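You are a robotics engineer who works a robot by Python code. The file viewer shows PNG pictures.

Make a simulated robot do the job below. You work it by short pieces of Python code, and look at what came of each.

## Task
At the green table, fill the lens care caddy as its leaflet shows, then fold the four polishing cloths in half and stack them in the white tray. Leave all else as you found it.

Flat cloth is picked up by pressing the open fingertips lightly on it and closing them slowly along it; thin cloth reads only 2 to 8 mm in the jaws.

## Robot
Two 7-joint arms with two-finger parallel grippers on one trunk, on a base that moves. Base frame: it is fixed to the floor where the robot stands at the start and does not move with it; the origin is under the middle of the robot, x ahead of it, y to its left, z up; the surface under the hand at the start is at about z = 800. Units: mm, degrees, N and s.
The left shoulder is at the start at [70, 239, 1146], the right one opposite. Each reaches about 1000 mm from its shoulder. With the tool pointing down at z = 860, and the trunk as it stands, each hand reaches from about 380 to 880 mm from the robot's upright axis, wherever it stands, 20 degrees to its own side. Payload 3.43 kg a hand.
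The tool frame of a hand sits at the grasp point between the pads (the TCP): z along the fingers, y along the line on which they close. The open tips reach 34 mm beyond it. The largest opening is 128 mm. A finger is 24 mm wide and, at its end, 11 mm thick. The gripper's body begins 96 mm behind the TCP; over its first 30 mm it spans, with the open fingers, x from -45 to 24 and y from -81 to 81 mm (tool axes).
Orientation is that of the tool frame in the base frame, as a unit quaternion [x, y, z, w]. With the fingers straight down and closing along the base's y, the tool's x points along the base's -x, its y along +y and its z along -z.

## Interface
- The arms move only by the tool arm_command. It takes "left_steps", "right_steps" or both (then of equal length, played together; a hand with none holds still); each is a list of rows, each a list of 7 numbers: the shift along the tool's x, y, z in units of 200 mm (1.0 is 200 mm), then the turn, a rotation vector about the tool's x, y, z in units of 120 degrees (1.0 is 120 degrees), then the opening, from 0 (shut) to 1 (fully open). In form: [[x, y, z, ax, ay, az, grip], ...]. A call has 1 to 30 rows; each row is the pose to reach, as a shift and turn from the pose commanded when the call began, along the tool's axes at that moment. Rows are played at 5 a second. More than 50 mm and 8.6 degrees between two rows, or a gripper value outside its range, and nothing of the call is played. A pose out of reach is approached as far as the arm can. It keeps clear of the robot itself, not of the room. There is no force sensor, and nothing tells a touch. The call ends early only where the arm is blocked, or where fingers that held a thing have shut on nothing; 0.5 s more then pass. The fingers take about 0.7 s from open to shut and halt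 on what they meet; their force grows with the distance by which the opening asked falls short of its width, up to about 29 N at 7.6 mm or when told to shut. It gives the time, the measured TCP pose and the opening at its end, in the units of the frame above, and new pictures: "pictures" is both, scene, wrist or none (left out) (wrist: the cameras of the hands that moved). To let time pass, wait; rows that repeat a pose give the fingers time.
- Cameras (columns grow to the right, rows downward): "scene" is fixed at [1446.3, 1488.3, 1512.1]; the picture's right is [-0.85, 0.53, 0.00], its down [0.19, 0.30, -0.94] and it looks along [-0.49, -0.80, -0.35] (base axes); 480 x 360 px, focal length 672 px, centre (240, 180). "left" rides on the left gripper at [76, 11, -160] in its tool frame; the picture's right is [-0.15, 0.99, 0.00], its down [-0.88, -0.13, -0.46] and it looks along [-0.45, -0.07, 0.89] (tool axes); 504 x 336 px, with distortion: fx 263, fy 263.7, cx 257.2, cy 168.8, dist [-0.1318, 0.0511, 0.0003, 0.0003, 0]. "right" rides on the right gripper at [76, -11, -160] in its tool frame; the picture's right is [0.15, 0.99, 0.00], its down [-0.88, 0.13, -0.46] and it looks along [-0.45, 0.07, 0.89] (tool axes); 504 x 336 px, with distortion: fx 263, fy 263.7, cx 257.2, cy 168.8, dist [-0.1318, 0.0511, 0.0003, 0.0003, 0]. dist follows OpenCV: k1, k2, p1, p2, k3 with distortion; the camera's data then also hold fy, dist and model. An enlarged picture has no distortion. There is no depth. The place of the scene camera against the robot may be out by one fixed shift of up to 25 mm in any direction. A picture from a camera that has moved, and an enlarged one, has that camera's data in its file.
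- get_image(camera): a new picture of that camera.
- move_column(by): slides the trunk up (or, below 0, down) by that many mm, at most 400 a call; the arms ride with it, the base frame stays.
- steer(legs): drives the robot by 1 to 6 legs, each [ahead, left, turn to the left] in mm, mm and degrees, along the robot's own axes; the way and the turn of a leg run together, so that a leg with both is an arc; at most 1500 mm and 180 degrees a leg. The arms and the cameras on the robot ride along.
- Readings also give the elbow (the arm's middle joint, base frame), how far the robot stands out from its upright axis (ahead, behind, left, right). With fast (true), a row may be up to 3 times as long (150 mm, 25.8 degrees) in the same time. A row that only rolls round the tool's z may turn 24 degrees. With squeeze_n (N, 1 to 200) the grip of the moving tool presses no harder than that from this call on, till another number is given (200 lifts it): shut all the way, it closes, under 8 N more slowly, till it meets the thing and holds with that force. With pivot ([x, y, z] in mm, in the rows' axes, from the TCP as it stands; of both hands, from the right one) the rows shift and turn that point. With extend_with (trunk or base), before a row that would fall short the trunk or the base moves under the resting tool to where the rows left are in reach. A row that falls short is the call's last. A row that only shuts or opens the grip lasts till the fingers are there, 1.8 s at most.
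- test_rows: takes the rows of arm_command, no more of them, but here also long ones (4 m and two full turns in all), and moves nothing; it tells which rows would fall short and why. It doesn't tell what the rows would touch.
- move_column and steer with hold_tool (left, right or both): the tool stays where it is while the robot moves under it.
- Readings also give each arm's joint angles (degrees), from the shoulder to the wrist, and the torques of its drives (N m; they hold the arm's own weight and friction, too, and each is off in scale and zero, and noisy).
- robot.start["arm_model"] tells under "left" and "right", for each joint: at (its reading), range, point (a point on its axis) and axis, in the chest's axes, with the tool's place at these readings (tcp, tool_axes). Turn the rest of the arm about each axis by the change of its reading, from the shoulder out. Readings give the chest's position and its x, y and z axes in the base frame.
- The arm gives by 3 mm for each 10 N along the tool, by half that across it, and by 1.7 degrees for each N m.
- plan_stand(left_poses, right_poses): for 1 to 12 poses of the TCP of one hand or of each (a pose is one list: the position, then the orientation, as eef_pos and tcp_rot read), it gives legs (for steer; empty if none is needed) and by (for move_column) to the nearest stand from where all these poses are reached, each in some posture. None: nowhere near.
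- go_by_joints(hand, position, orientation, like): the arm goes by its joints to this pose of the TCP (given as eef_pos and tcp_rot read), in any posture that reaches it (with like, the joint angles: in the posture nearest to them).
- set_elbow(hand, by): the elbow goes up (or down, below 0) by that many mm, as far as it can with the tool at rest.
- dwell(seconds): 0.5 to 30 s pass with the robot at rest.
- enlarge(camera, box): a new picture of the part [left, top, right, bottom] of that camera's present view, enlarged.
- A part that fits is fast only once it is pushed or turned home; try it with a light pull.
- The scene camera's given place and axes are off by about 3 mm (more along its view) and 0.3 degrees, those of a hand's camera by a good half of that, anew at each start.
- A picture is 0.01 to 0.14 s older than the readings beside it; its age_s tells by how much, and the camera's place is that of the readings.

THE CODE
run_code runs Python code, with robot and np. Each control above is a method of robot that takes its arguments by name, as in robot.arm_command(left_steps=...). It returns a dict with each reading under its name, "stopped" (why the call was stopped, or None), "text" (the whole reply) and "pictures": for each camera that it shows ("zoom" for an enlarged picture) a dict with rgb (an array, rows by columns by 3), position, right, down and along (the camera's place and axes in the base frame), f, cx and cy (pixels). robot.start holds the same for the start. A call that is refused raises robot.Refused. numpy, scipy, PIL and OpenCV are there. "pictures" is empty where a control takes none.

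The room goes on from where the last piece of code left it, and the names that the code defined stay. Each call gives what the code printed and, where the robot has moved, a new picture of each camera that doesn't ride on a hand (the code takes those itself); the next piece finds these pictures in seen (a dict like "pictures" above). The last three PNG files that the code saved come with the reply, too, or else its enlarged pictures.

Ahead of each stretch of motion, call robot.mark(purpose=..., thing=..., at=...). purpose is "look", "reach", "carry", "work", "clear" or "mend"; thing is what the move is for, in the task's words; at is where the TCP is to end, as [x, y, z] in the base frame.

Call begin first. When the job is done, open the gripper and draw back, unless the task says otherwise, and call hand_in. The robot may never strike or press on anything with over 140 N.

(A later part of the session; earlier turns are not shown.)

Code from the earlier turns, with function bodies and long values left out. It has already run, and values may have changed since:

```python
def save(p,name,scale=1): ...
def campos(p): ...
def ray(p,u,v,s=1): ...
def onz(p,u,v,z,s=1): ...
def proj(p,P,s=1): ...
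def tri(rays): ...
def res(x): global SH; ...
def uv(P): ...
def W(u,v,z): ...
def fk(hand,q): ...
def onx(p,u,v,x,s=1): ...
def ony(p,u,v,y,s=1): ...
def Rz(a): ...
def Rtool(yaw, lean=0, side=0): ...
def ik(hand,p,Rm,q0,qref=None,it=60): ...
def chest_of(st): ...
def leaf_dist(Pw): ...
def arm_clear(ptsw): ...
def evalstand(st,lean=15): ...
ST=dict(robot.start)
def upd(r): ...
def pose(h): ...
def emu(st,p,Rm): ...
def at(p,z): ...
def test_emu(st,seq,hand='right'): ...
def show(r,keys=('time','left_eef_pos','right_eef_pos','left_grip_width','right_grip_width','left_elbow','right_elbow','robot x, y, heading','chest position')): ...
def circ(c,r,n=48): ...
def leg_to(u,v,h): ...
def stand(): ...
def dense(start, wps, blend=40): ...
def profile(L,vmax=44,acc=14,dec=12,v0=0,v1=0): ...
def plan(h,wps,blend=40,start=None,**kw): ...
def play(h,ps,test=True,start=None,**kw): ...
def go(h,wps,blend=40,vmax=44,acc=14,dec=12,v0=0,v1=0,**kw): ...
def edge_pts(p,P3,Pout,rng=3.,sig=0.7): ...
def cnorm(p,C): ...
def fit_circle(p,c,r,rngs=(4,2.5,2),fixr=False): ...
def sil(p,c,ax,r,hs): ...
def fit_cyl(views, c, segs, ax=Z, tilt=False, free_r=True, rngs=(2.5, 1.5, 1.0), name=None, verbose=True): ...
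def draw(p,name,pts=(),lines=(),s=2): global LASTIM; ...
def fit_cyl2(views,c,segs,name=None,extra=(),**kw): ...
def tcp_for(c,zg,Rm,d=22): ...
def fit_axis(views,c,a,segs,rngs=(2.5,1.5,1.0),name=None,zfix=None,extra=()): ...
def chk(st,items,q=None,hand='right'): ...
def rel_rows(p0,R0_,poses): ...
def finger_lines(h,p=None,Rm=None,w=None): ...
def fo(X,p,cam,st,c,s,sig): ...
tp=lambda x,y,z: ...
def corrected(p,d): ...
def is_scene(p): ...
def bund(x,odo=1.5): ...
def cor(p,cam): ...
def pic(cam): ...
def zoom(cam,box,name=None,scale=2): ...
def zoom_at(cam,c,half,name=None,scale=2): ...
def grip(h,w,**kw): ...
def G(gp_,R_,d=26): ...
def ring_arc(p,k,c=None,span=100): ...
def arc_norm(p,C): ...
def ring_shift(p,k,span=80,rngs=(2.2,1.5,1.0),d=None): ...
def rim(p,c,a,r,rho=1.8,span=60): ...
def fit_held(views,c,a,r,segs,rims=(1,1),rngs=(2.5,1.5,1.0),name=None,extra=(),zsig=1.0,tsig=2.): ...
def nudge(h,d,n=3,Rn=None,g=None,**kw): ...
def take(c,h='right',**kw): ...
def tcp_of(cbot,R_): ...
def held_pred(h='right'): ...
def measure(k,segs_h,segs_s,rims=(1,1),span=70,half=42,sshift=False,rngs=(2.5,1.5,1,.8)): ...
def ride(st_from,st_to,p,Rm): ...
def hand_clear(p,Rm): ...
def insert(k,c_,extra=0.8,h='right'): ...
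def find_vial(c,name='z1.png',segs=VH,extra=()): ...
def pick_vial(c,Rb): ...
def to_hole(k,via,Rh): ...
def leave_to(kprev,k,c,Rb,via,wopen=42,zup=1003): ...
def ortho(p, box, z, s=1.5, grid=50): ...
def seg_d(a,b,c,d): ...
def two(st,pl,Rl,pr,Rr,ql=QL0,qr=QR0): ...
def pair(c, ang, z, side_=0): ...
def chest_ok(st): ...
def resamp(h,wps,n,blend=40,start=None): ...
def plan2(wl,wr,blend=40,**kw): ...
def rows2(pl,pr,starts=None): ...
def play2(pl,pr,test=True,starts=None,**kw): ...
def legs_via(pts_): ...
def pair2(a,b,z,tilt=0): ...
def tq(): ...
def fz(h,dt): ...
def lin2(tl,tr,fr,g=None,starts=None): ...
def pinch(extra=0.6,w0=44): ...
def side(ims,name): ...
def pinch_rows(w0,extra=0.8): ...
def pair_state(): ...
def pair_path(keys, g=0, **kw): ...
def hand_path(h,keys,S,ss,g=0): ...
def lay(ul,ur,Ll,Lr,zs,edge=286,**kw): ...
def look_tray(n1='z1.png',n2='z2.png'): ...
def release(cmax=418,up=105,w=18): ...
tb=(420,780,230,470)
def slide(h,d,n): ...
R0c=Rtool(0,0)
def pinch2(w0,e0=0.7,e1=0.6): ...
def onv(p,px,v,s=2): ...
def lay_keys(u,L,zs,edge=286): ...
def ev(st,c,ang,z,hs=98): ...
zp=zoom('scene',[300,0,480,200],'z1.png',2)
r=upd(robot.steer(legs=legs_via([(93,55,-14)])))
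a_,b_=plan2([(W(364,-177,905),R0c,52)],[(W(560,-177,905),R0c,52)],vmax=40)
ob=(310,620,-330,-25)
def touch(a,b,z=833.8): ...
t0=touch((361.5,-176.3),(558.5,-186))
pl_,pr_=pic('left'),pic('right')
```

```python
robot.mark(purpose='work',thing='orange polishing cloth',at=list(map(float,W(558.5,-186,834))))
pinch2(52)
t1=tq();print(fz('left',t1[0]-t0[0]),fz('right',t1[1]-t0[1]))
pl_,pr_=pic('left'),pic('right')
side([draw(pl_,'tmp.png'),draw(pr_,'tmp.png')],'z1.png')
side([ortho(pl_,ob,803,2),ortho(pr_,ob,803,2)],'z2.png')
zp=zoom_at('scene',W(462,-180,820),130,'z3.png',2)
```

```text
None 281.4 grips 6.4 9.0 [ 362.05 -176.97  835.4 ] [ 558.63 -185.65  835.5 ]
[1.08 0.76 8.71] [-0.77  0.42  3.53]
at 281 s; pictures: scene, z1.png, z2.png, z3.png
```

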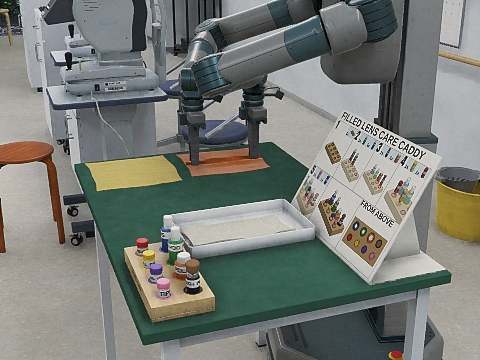

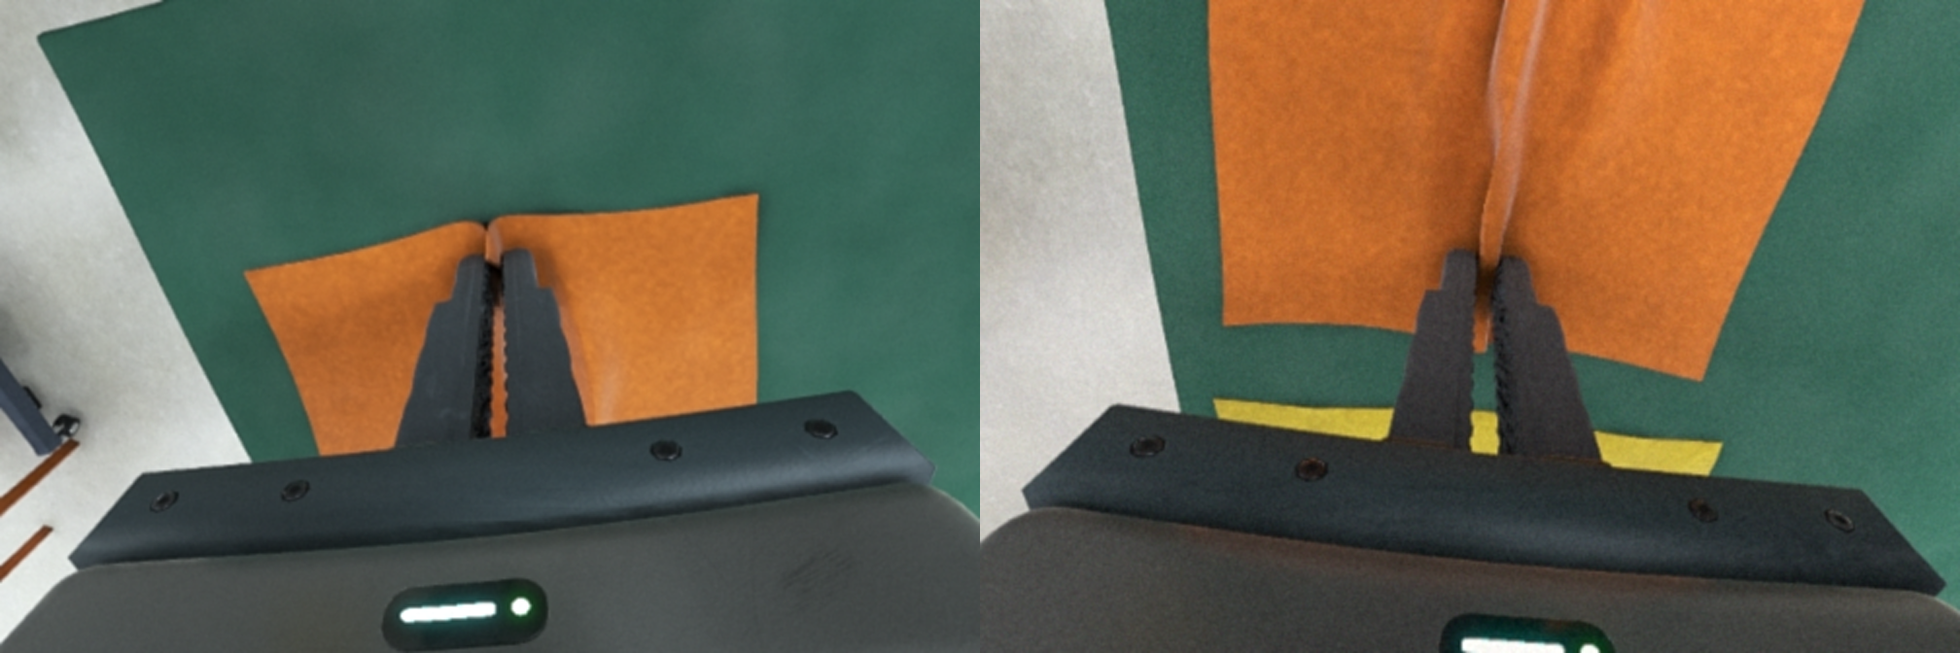

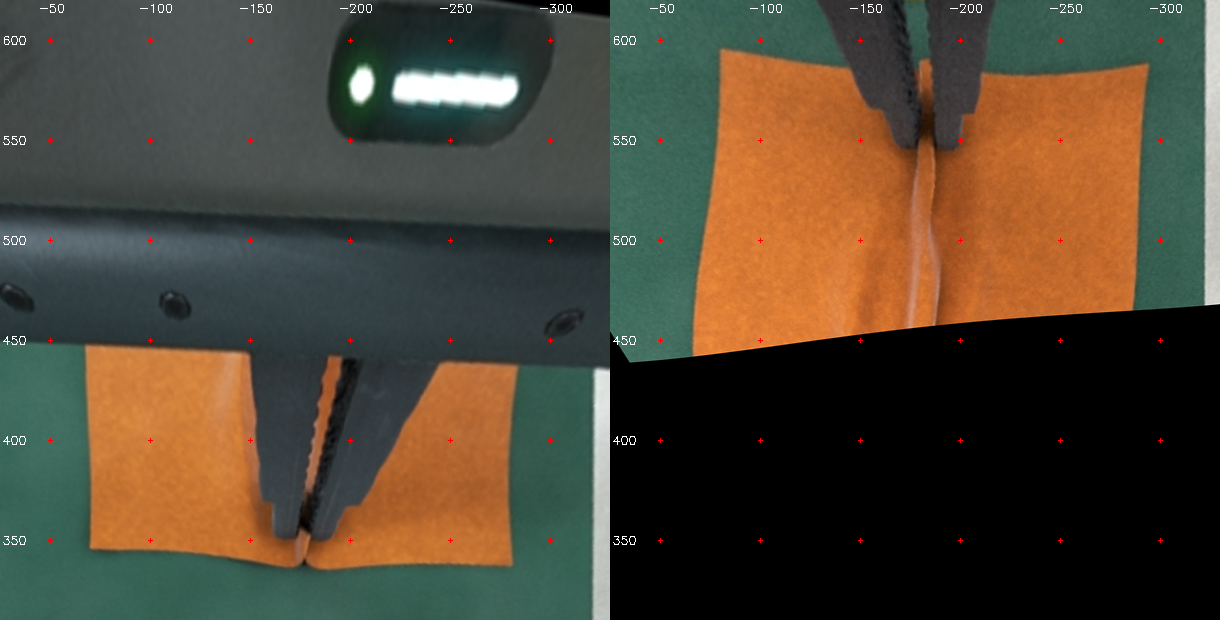

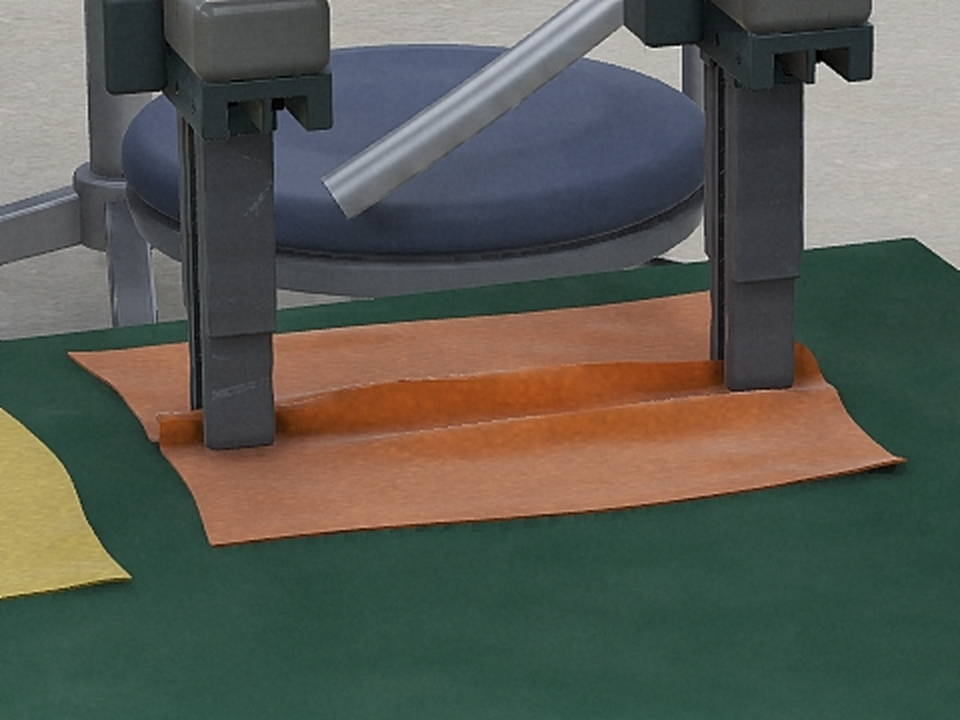

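```python
robot.mark(purpose='work',thing='orange polishing cloth',at=list(map(float,W(556,-185,985))))
s0=pair_state();print(s0)
a_,b_=pair_path([(s0[0],s0[1],865,s0[3],96.5)],vmax=9,acc=3,dec=4)
play2(a_,b_)
pl_,pr_=pic('left'),pic('right')
side([draw(pl_,'tmp.png'),draw(pr_,'tmp.png')],'z1.png')
zp=zoom_at('scene',W(462,-180,820),130,'z3.png',2)
```

```text
[ 460.34 -181.31  835.45   -2.53   98.38]
left t 282.8 rows 5 uv [ 363.82 -177.12  862.3 ] err [-0.12 -0.07 -2.7 ] rot [ 0.44 -0.17 -0.22] grip 2.2 elbow [ 576.   77. 1154.] q [  72.   -9. -107.  108.   68.  -83.  133.] clear 134
right t 282.8 rows 5 uv [ 556.14 -185.96  862.3 ] err [-0.61 -0.39 -2.7 ] rot [-0.33  0.16 -0.22] grip 8.6 elbow [ 399. -475. 1169.] q [  72.   32.  -97.  111. -111.   81. -110.] clear 460
at 283 s; pictures: scene, z1.png, z3.png
```

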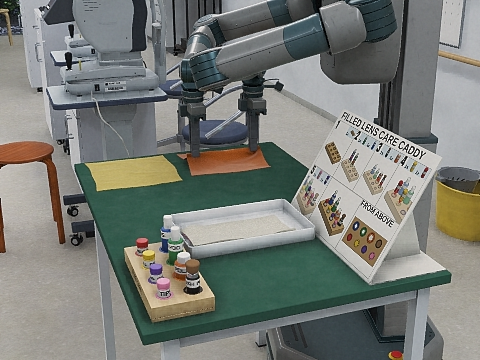

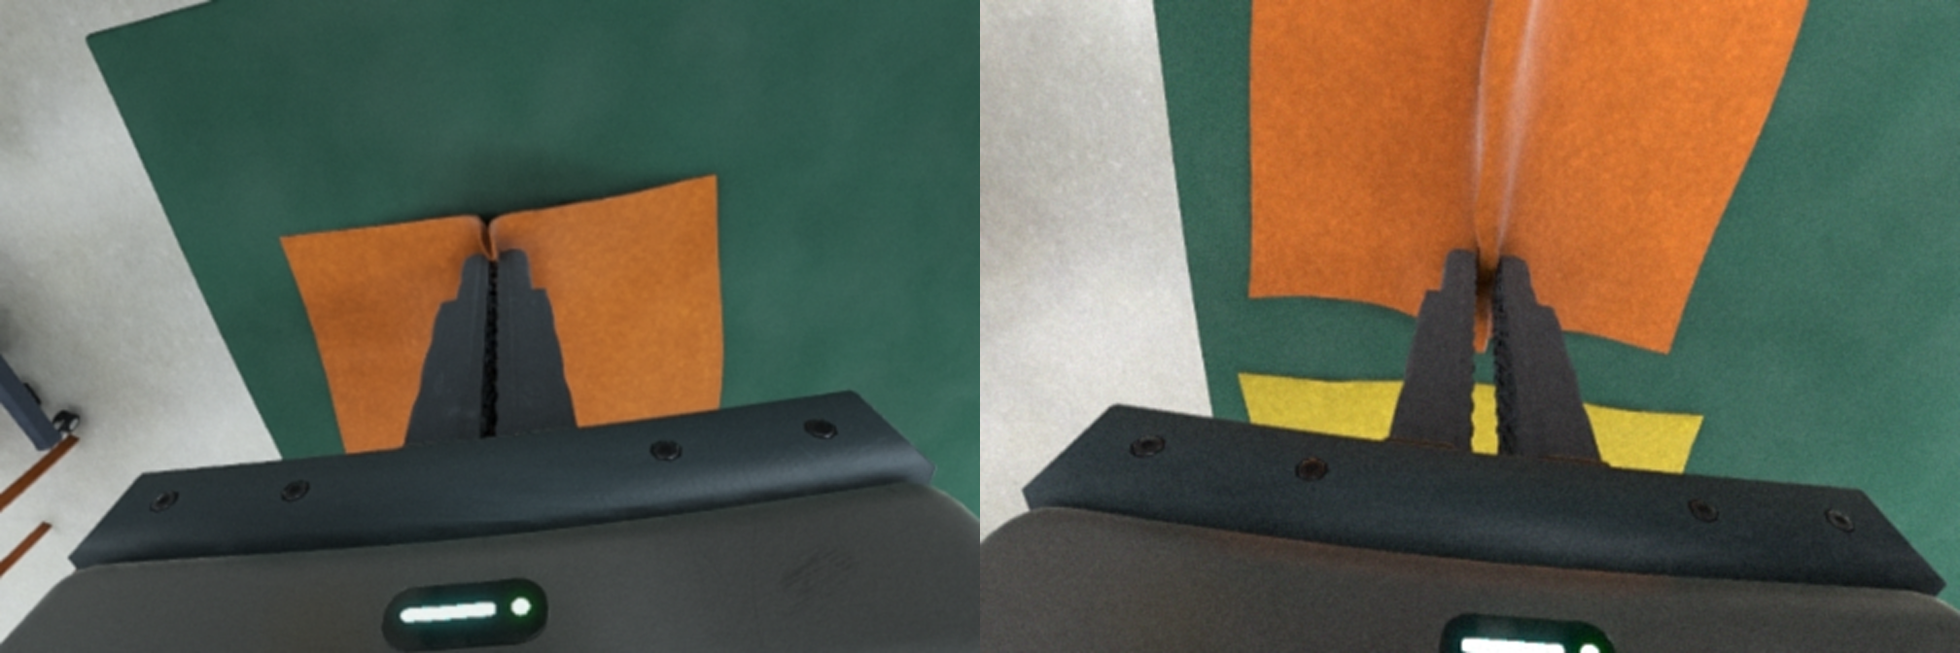

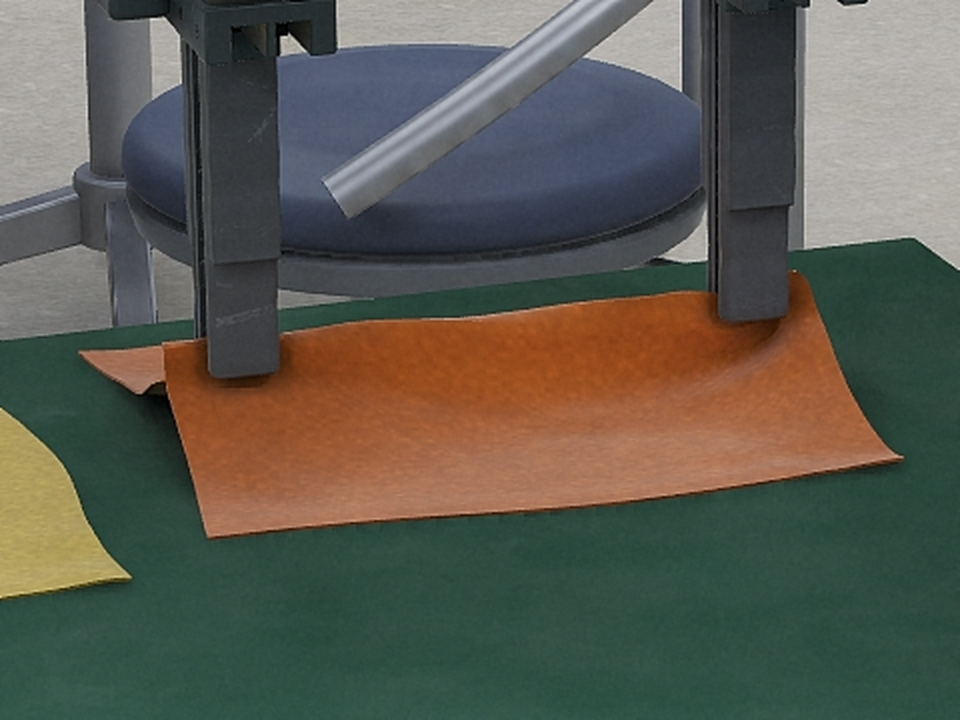

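```python
a_,b_=pair_path([(461,s0[1],925,s0[3],95),(464,s0[1],985,s0[3],94.5)],vmax=14,acc=4,dec=4)
play2(a_,b_)
pl_,pr_=pic('left'),pic('right')
side([draw(pl_,'tmp.png'),draw(pr_,'tmp.png')],'z1.png')
zp=zoom_at('scene',W(464,-180,890),150,'z3.png',2)
```

```text
left t 285.6 rows 12 uv [ 369.95 -176.69  985.  ] err [0.36 0.45 0.  ] rot [0.13 0.1  0.36] grip 2.2 elbow [ 595.   74. 1228.] q [ 81.  -8. -95. 115.  80. -90. 136.] clear 153
right t 285.6 rows 12 uv [ 558.96 -185.79  985.  ] err [ 0.55 -0.31  0.  ] rot [ 0.23 -0.03 -0.22] grip 8.6 elbow [ 407. -488. 1237.] q [  81.   33.  -90.  117.  -99.   88. -108.] clear 477
at 287 s; pictures: scene, z1.png, z3.png
```

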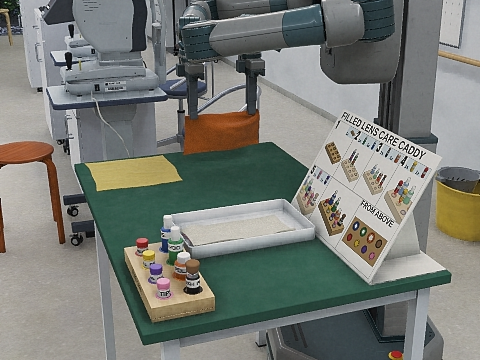

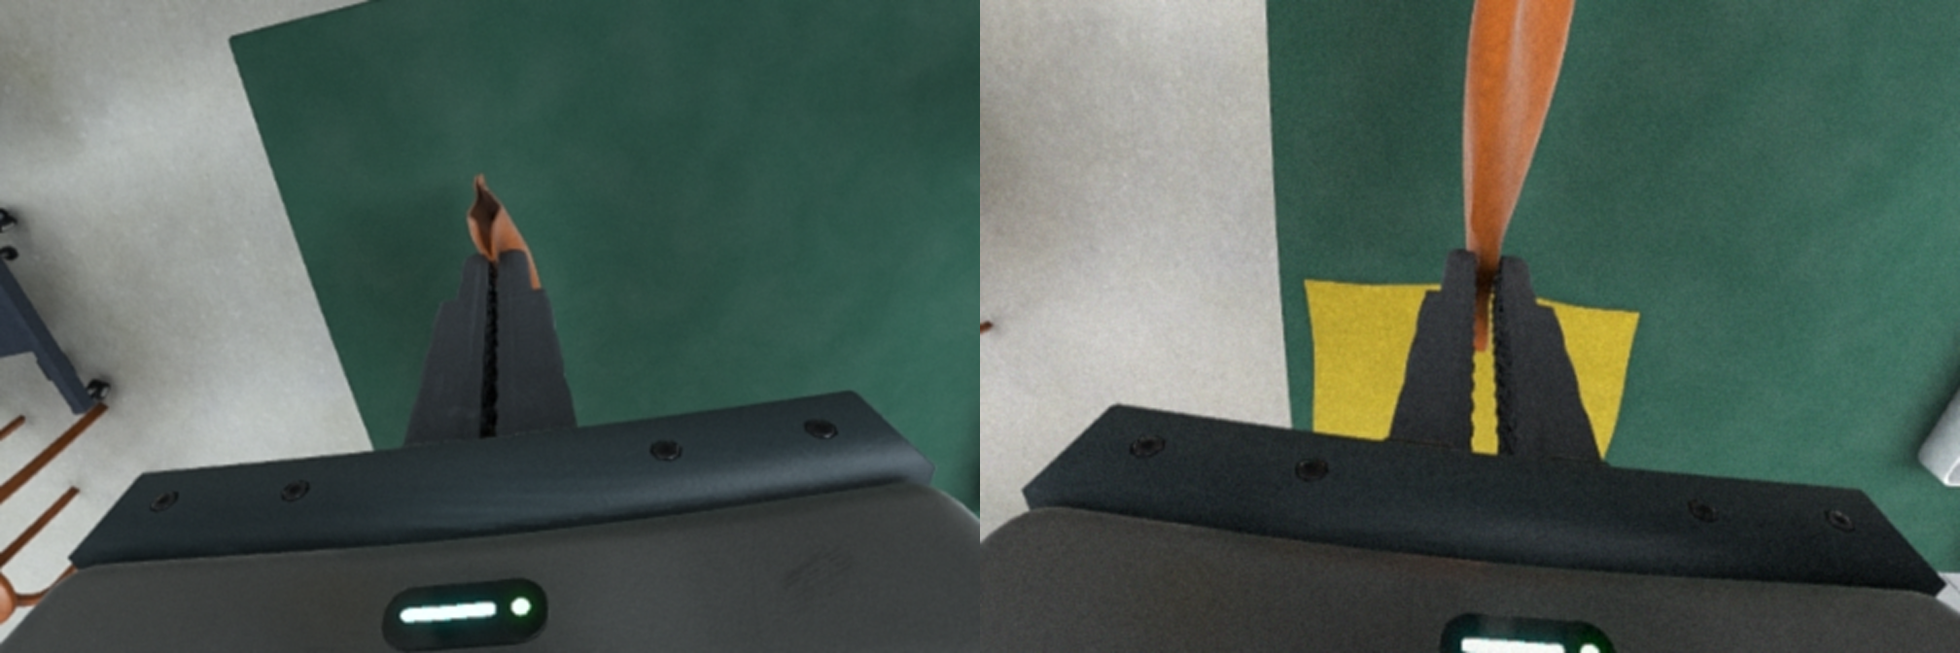

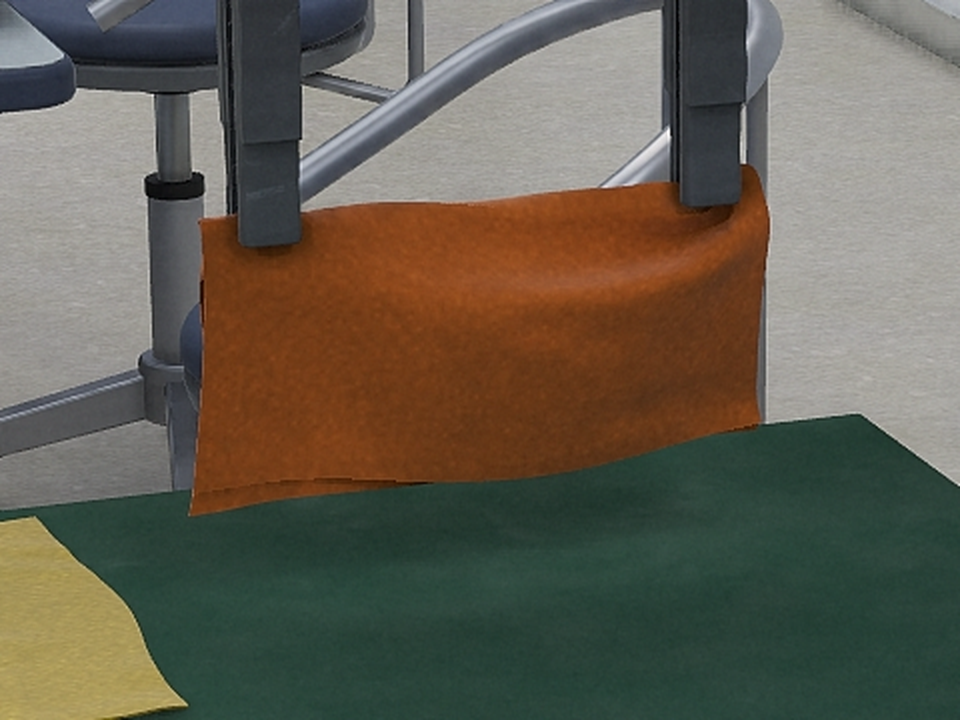

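```python
for px,v in [((190,515),-188),((192,493),-184),((280,480),-184),((480,480),-178),((700,433),-175),((760,427),-175),((200,220),-185),((752,165),-176)]:
    print(px,onv(zp,px,v).round())
robot.mark(purpose='carry',thing='orange polishing cloth',at=list(map(float,W(702,396,856))))
r=upd(robot.steer(legs=legs_via([(92,240,4)])))
print(r['stopped'],stand(),pair_state(),ST['left_grip_width'],ST['right_grip_width'])
s0=pair_state()
keys=[(570,s0[1]+35,996,s0[3]*.55,94.5),(603,228,997,1.5,94.5),(606,264,992,0,95)]
a_,b_=pair_path(keys,vmax=16,acc=3,dec=3)
print(len(a_),[round(hand_clear(p,R_)) for p,R_,g in a_])
print(robot.test_rows(**rows2(a_,b_))['text'][:400])
```

```text
(190, 515) [ 592. -188.  836.]
(192, 493) [ 592. -184.  846.]
(280, 480) [ 554. -184.  848.]
(480, 480) [ 468. -178.  840.]
(700, 433) [ 370. -175.  851.]
(760, 427) [ 343. -175.  850.]
(200, 220) [ 584. -185.  962.]
(752, 165) [ 347. -176.  965.]
None [ 88.24 234.91   3.7  148.  ] [517.01 129.27 984.85  15.42  95.12] 2.2 8.6
17 [121, 123, 124, 123, 122, 122, 123, 123, 125, 128, 131, 135, 137, 137, 137, 136, 136]
every row is in reach
at 289 s; pictures: scene
```

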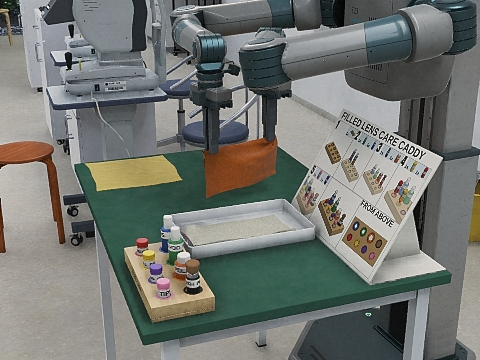

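```python
play2(a_,b_)
zp=zoom_at('scene',W(606,290,880),150,'z2.png',2)
pl_,pr_=pic('left'),pic('right')
side([draw(pl_,'tmp.png'),draw(pr_,'tmp.png')],'z1.png')
side([ortho(pl_,tb,812,2),ortho(pr_,tb,812,2)],'z3.png')
```

```text
left t 295.2 rows 17 uv [511.19 264.22 992.3 ] err [0.19 0.22 0.3 ] rot [0.01 0.11 0.02] grip 2.2 elbow [ 553.  598. 1251.] q [ 84.  16. -95. 123.  82. -87. 104.] clear 148
right t 295.2 rows 17 uv [700.97 264.87 991.5 ] err [-0.03  0.87 -0.5 ] rot [-0.11  0.01  0.25] grip 8.6 elbow [ 596.  -58. 1239.] q [  82.   16.  -89.   91.  -98.   89. -102.] clear 282
at 295 s; pictures: scene, z2.png, z1.png, z3.png
```

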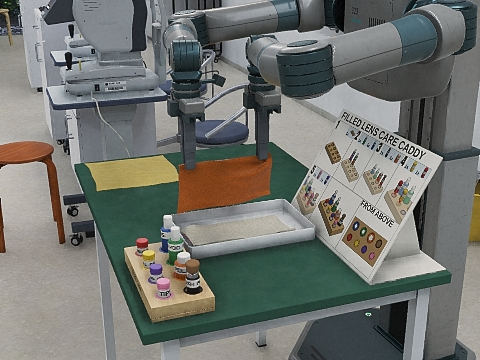

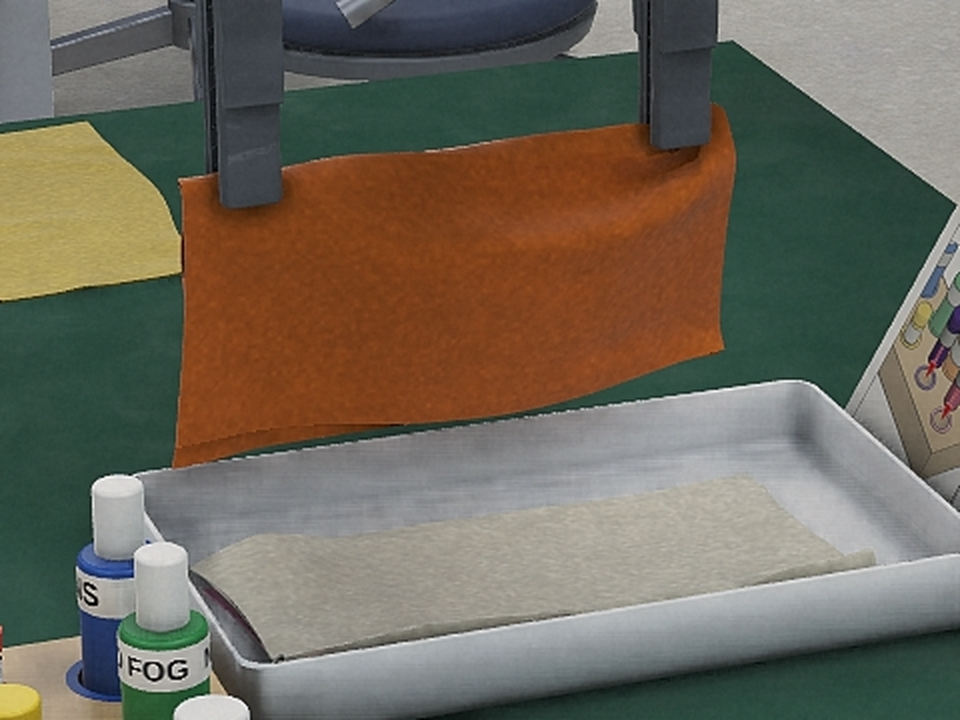

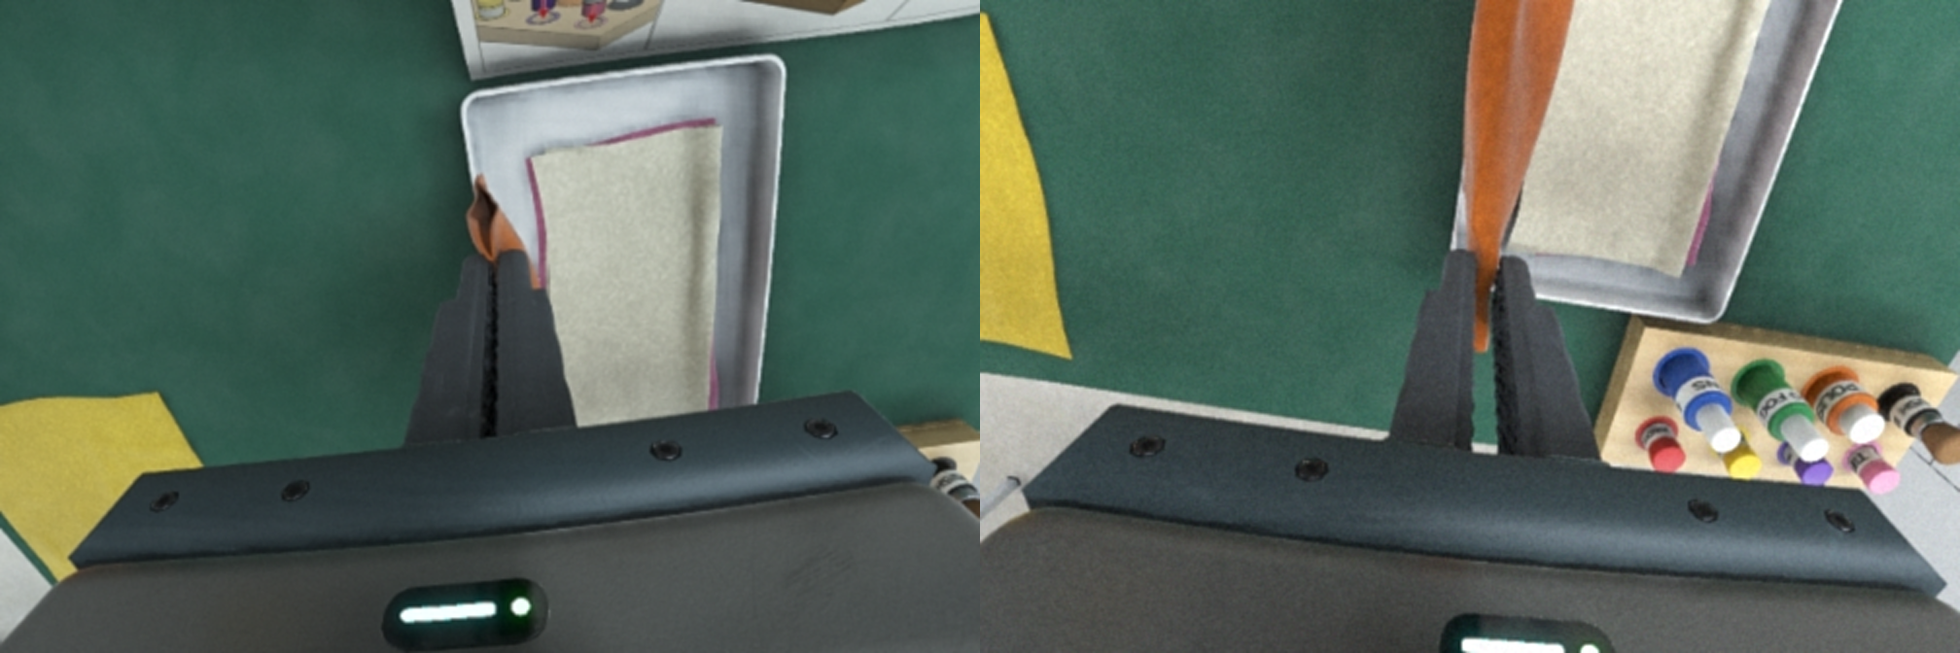

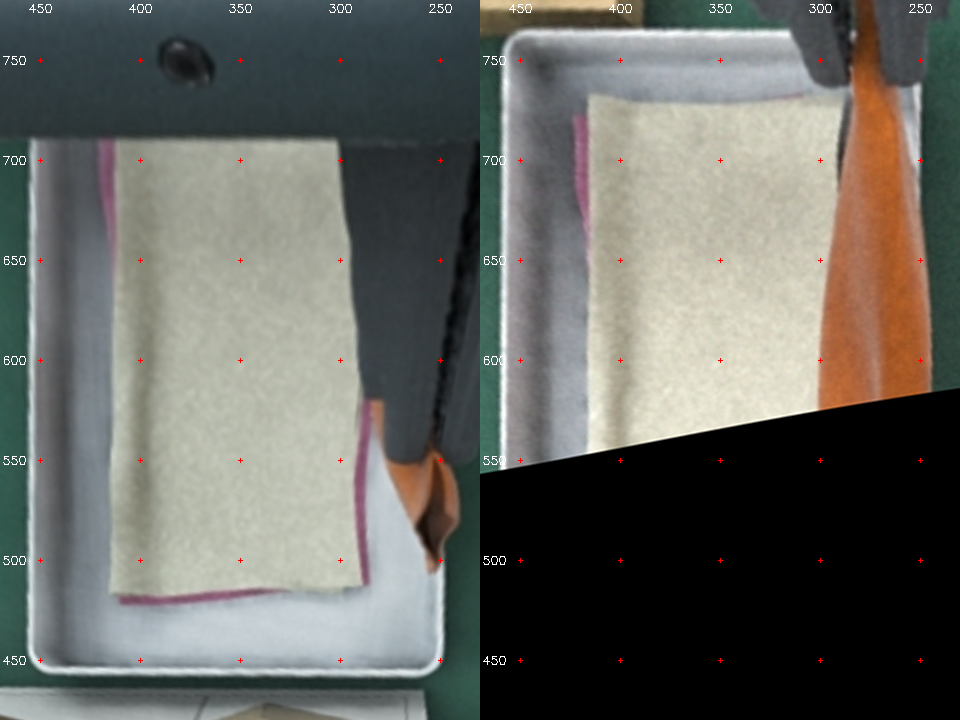

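```python
robot.mark(purpose='carry',thing='orange polishing cloth',at=list(map(float,W(703,398,857))))
lay(509.5,703,105,108,814,edge=290)
zp=look_tray()
```

```text
left t 299.7 rows 16 uv [509.4 395.4 855.6] err [-0.1  0.4 -0.9] rot [-0.25 -0.21  0.14] grip 2.2 elbow [ 479.  721. 1180.] q [  73.   35. -106.  124.   63.  -78.   91.] clear 106
right t 299.7 rows 16 uv [703.66 398.08 856.5 ] err [0.66 0.08 0.  ] rot [-0.11  0.01 -0.21] grip 8.6 elbow [ 575.   90. 1164.] q [  72.   -4.  -94.   64. -105.   80. -106.] clear 219
at 300 s; pictures: scene, z1.png, z2.png
```

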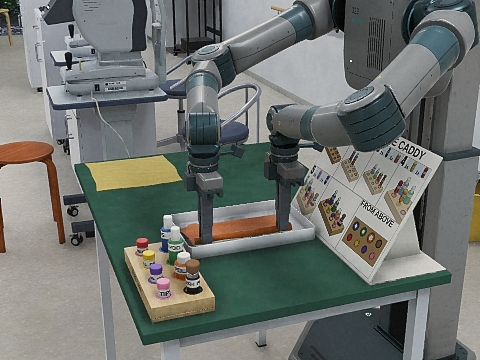

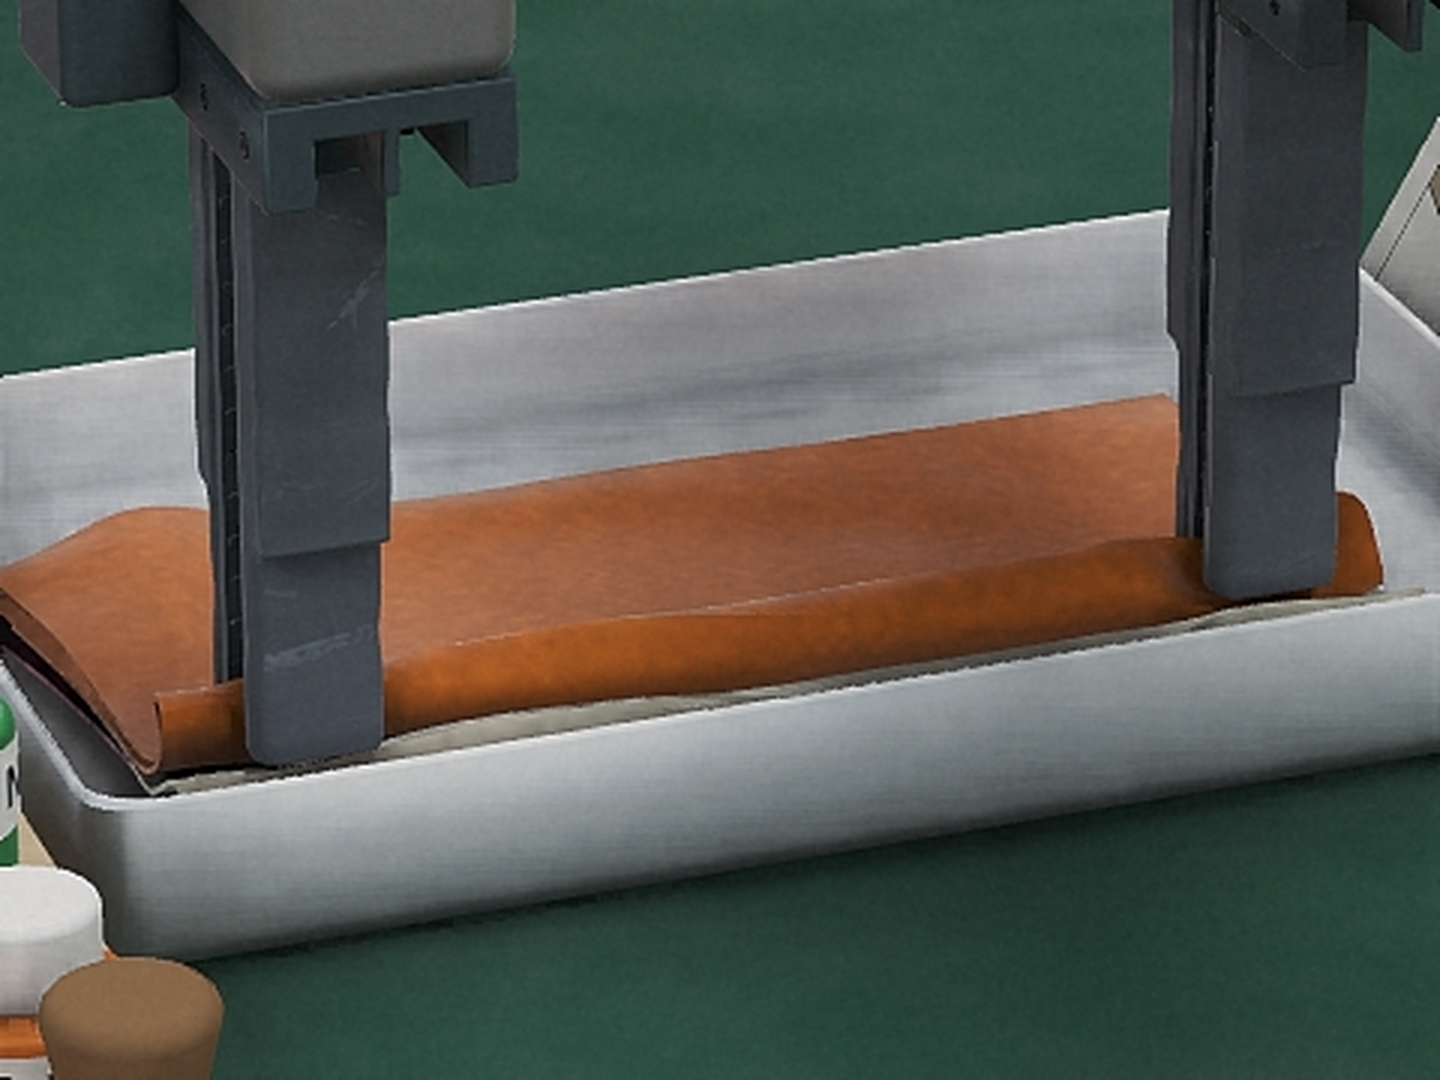

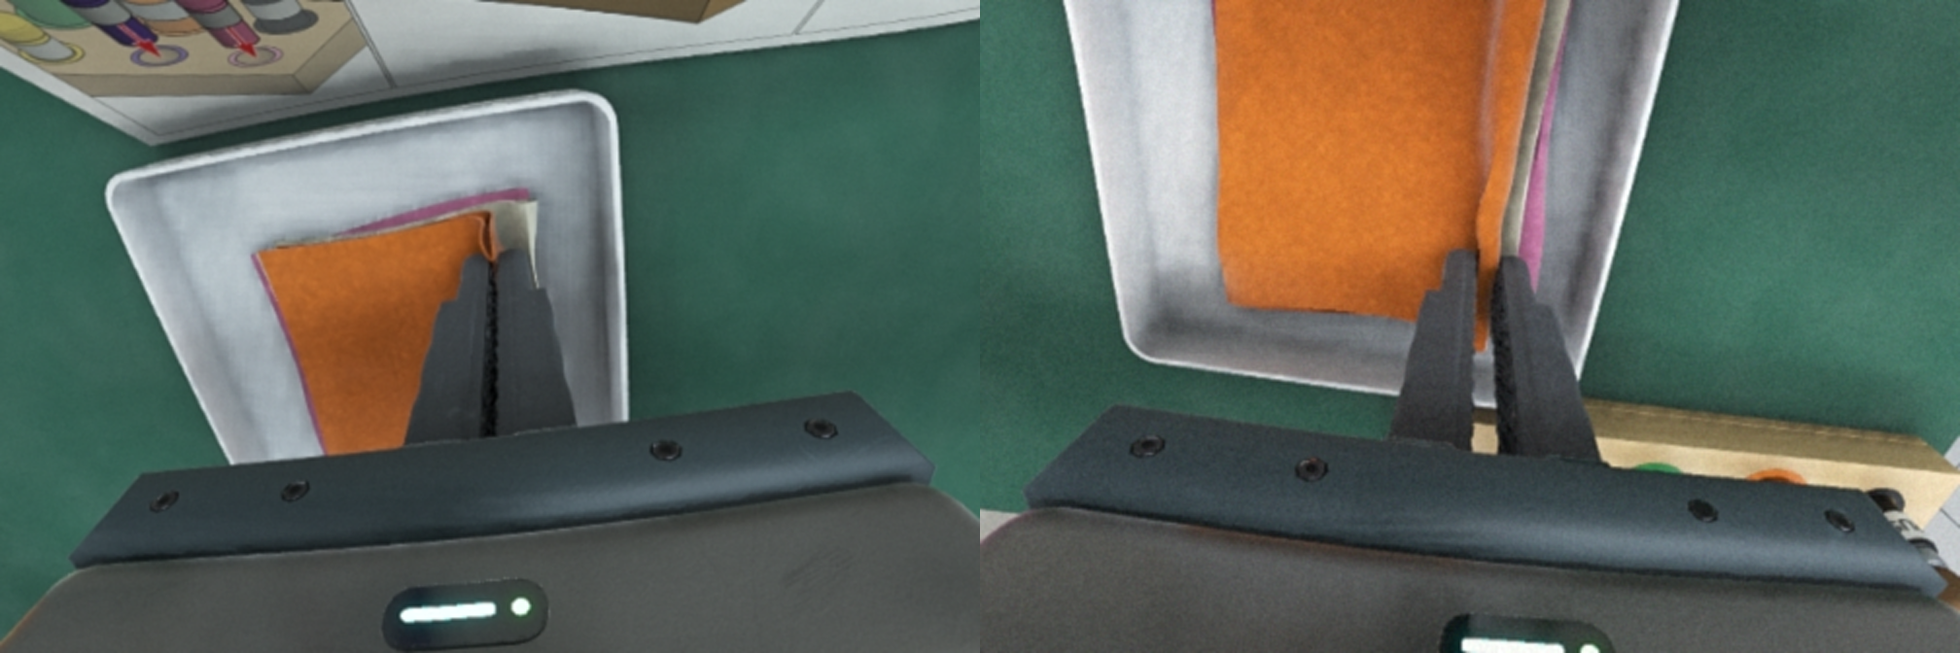

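```python
robot.mark(purpose='clear',thing='orange polishing cloth',at=list(map(float,W(703,407,961))))
release(cmax=419)
zp=look_tray()
side([ortho(pic('left'),tb,817,2.4),ortho(pic('right'),tb,817,2.4)],'z3.png')
```

```text
left t 302.2 rows 10 uv [510.22 406.89 960.7 ] err [ 0.82 -0.11  0.1 ] rot [ 0.25  0.21 -0.  ] grip 38.4 elbow [ 482.  739. 1248.] q [  84.   37. -100.  132.   76.  -83.   92.] clear 142
right t 302.2 rows 10 uv [703.14 406.65 961.8 ] err [-0.52 -0.35  0.3 ] rot [-0.11  0.01  0.  ] grip 38.1 elbow [ 590.   86. 1224.] q [  80.   -3.  -90.   70.  -99.   87. -103.] clear 240
at 302 s; pictures: scene, z1.png, z2.png, z3.png
```

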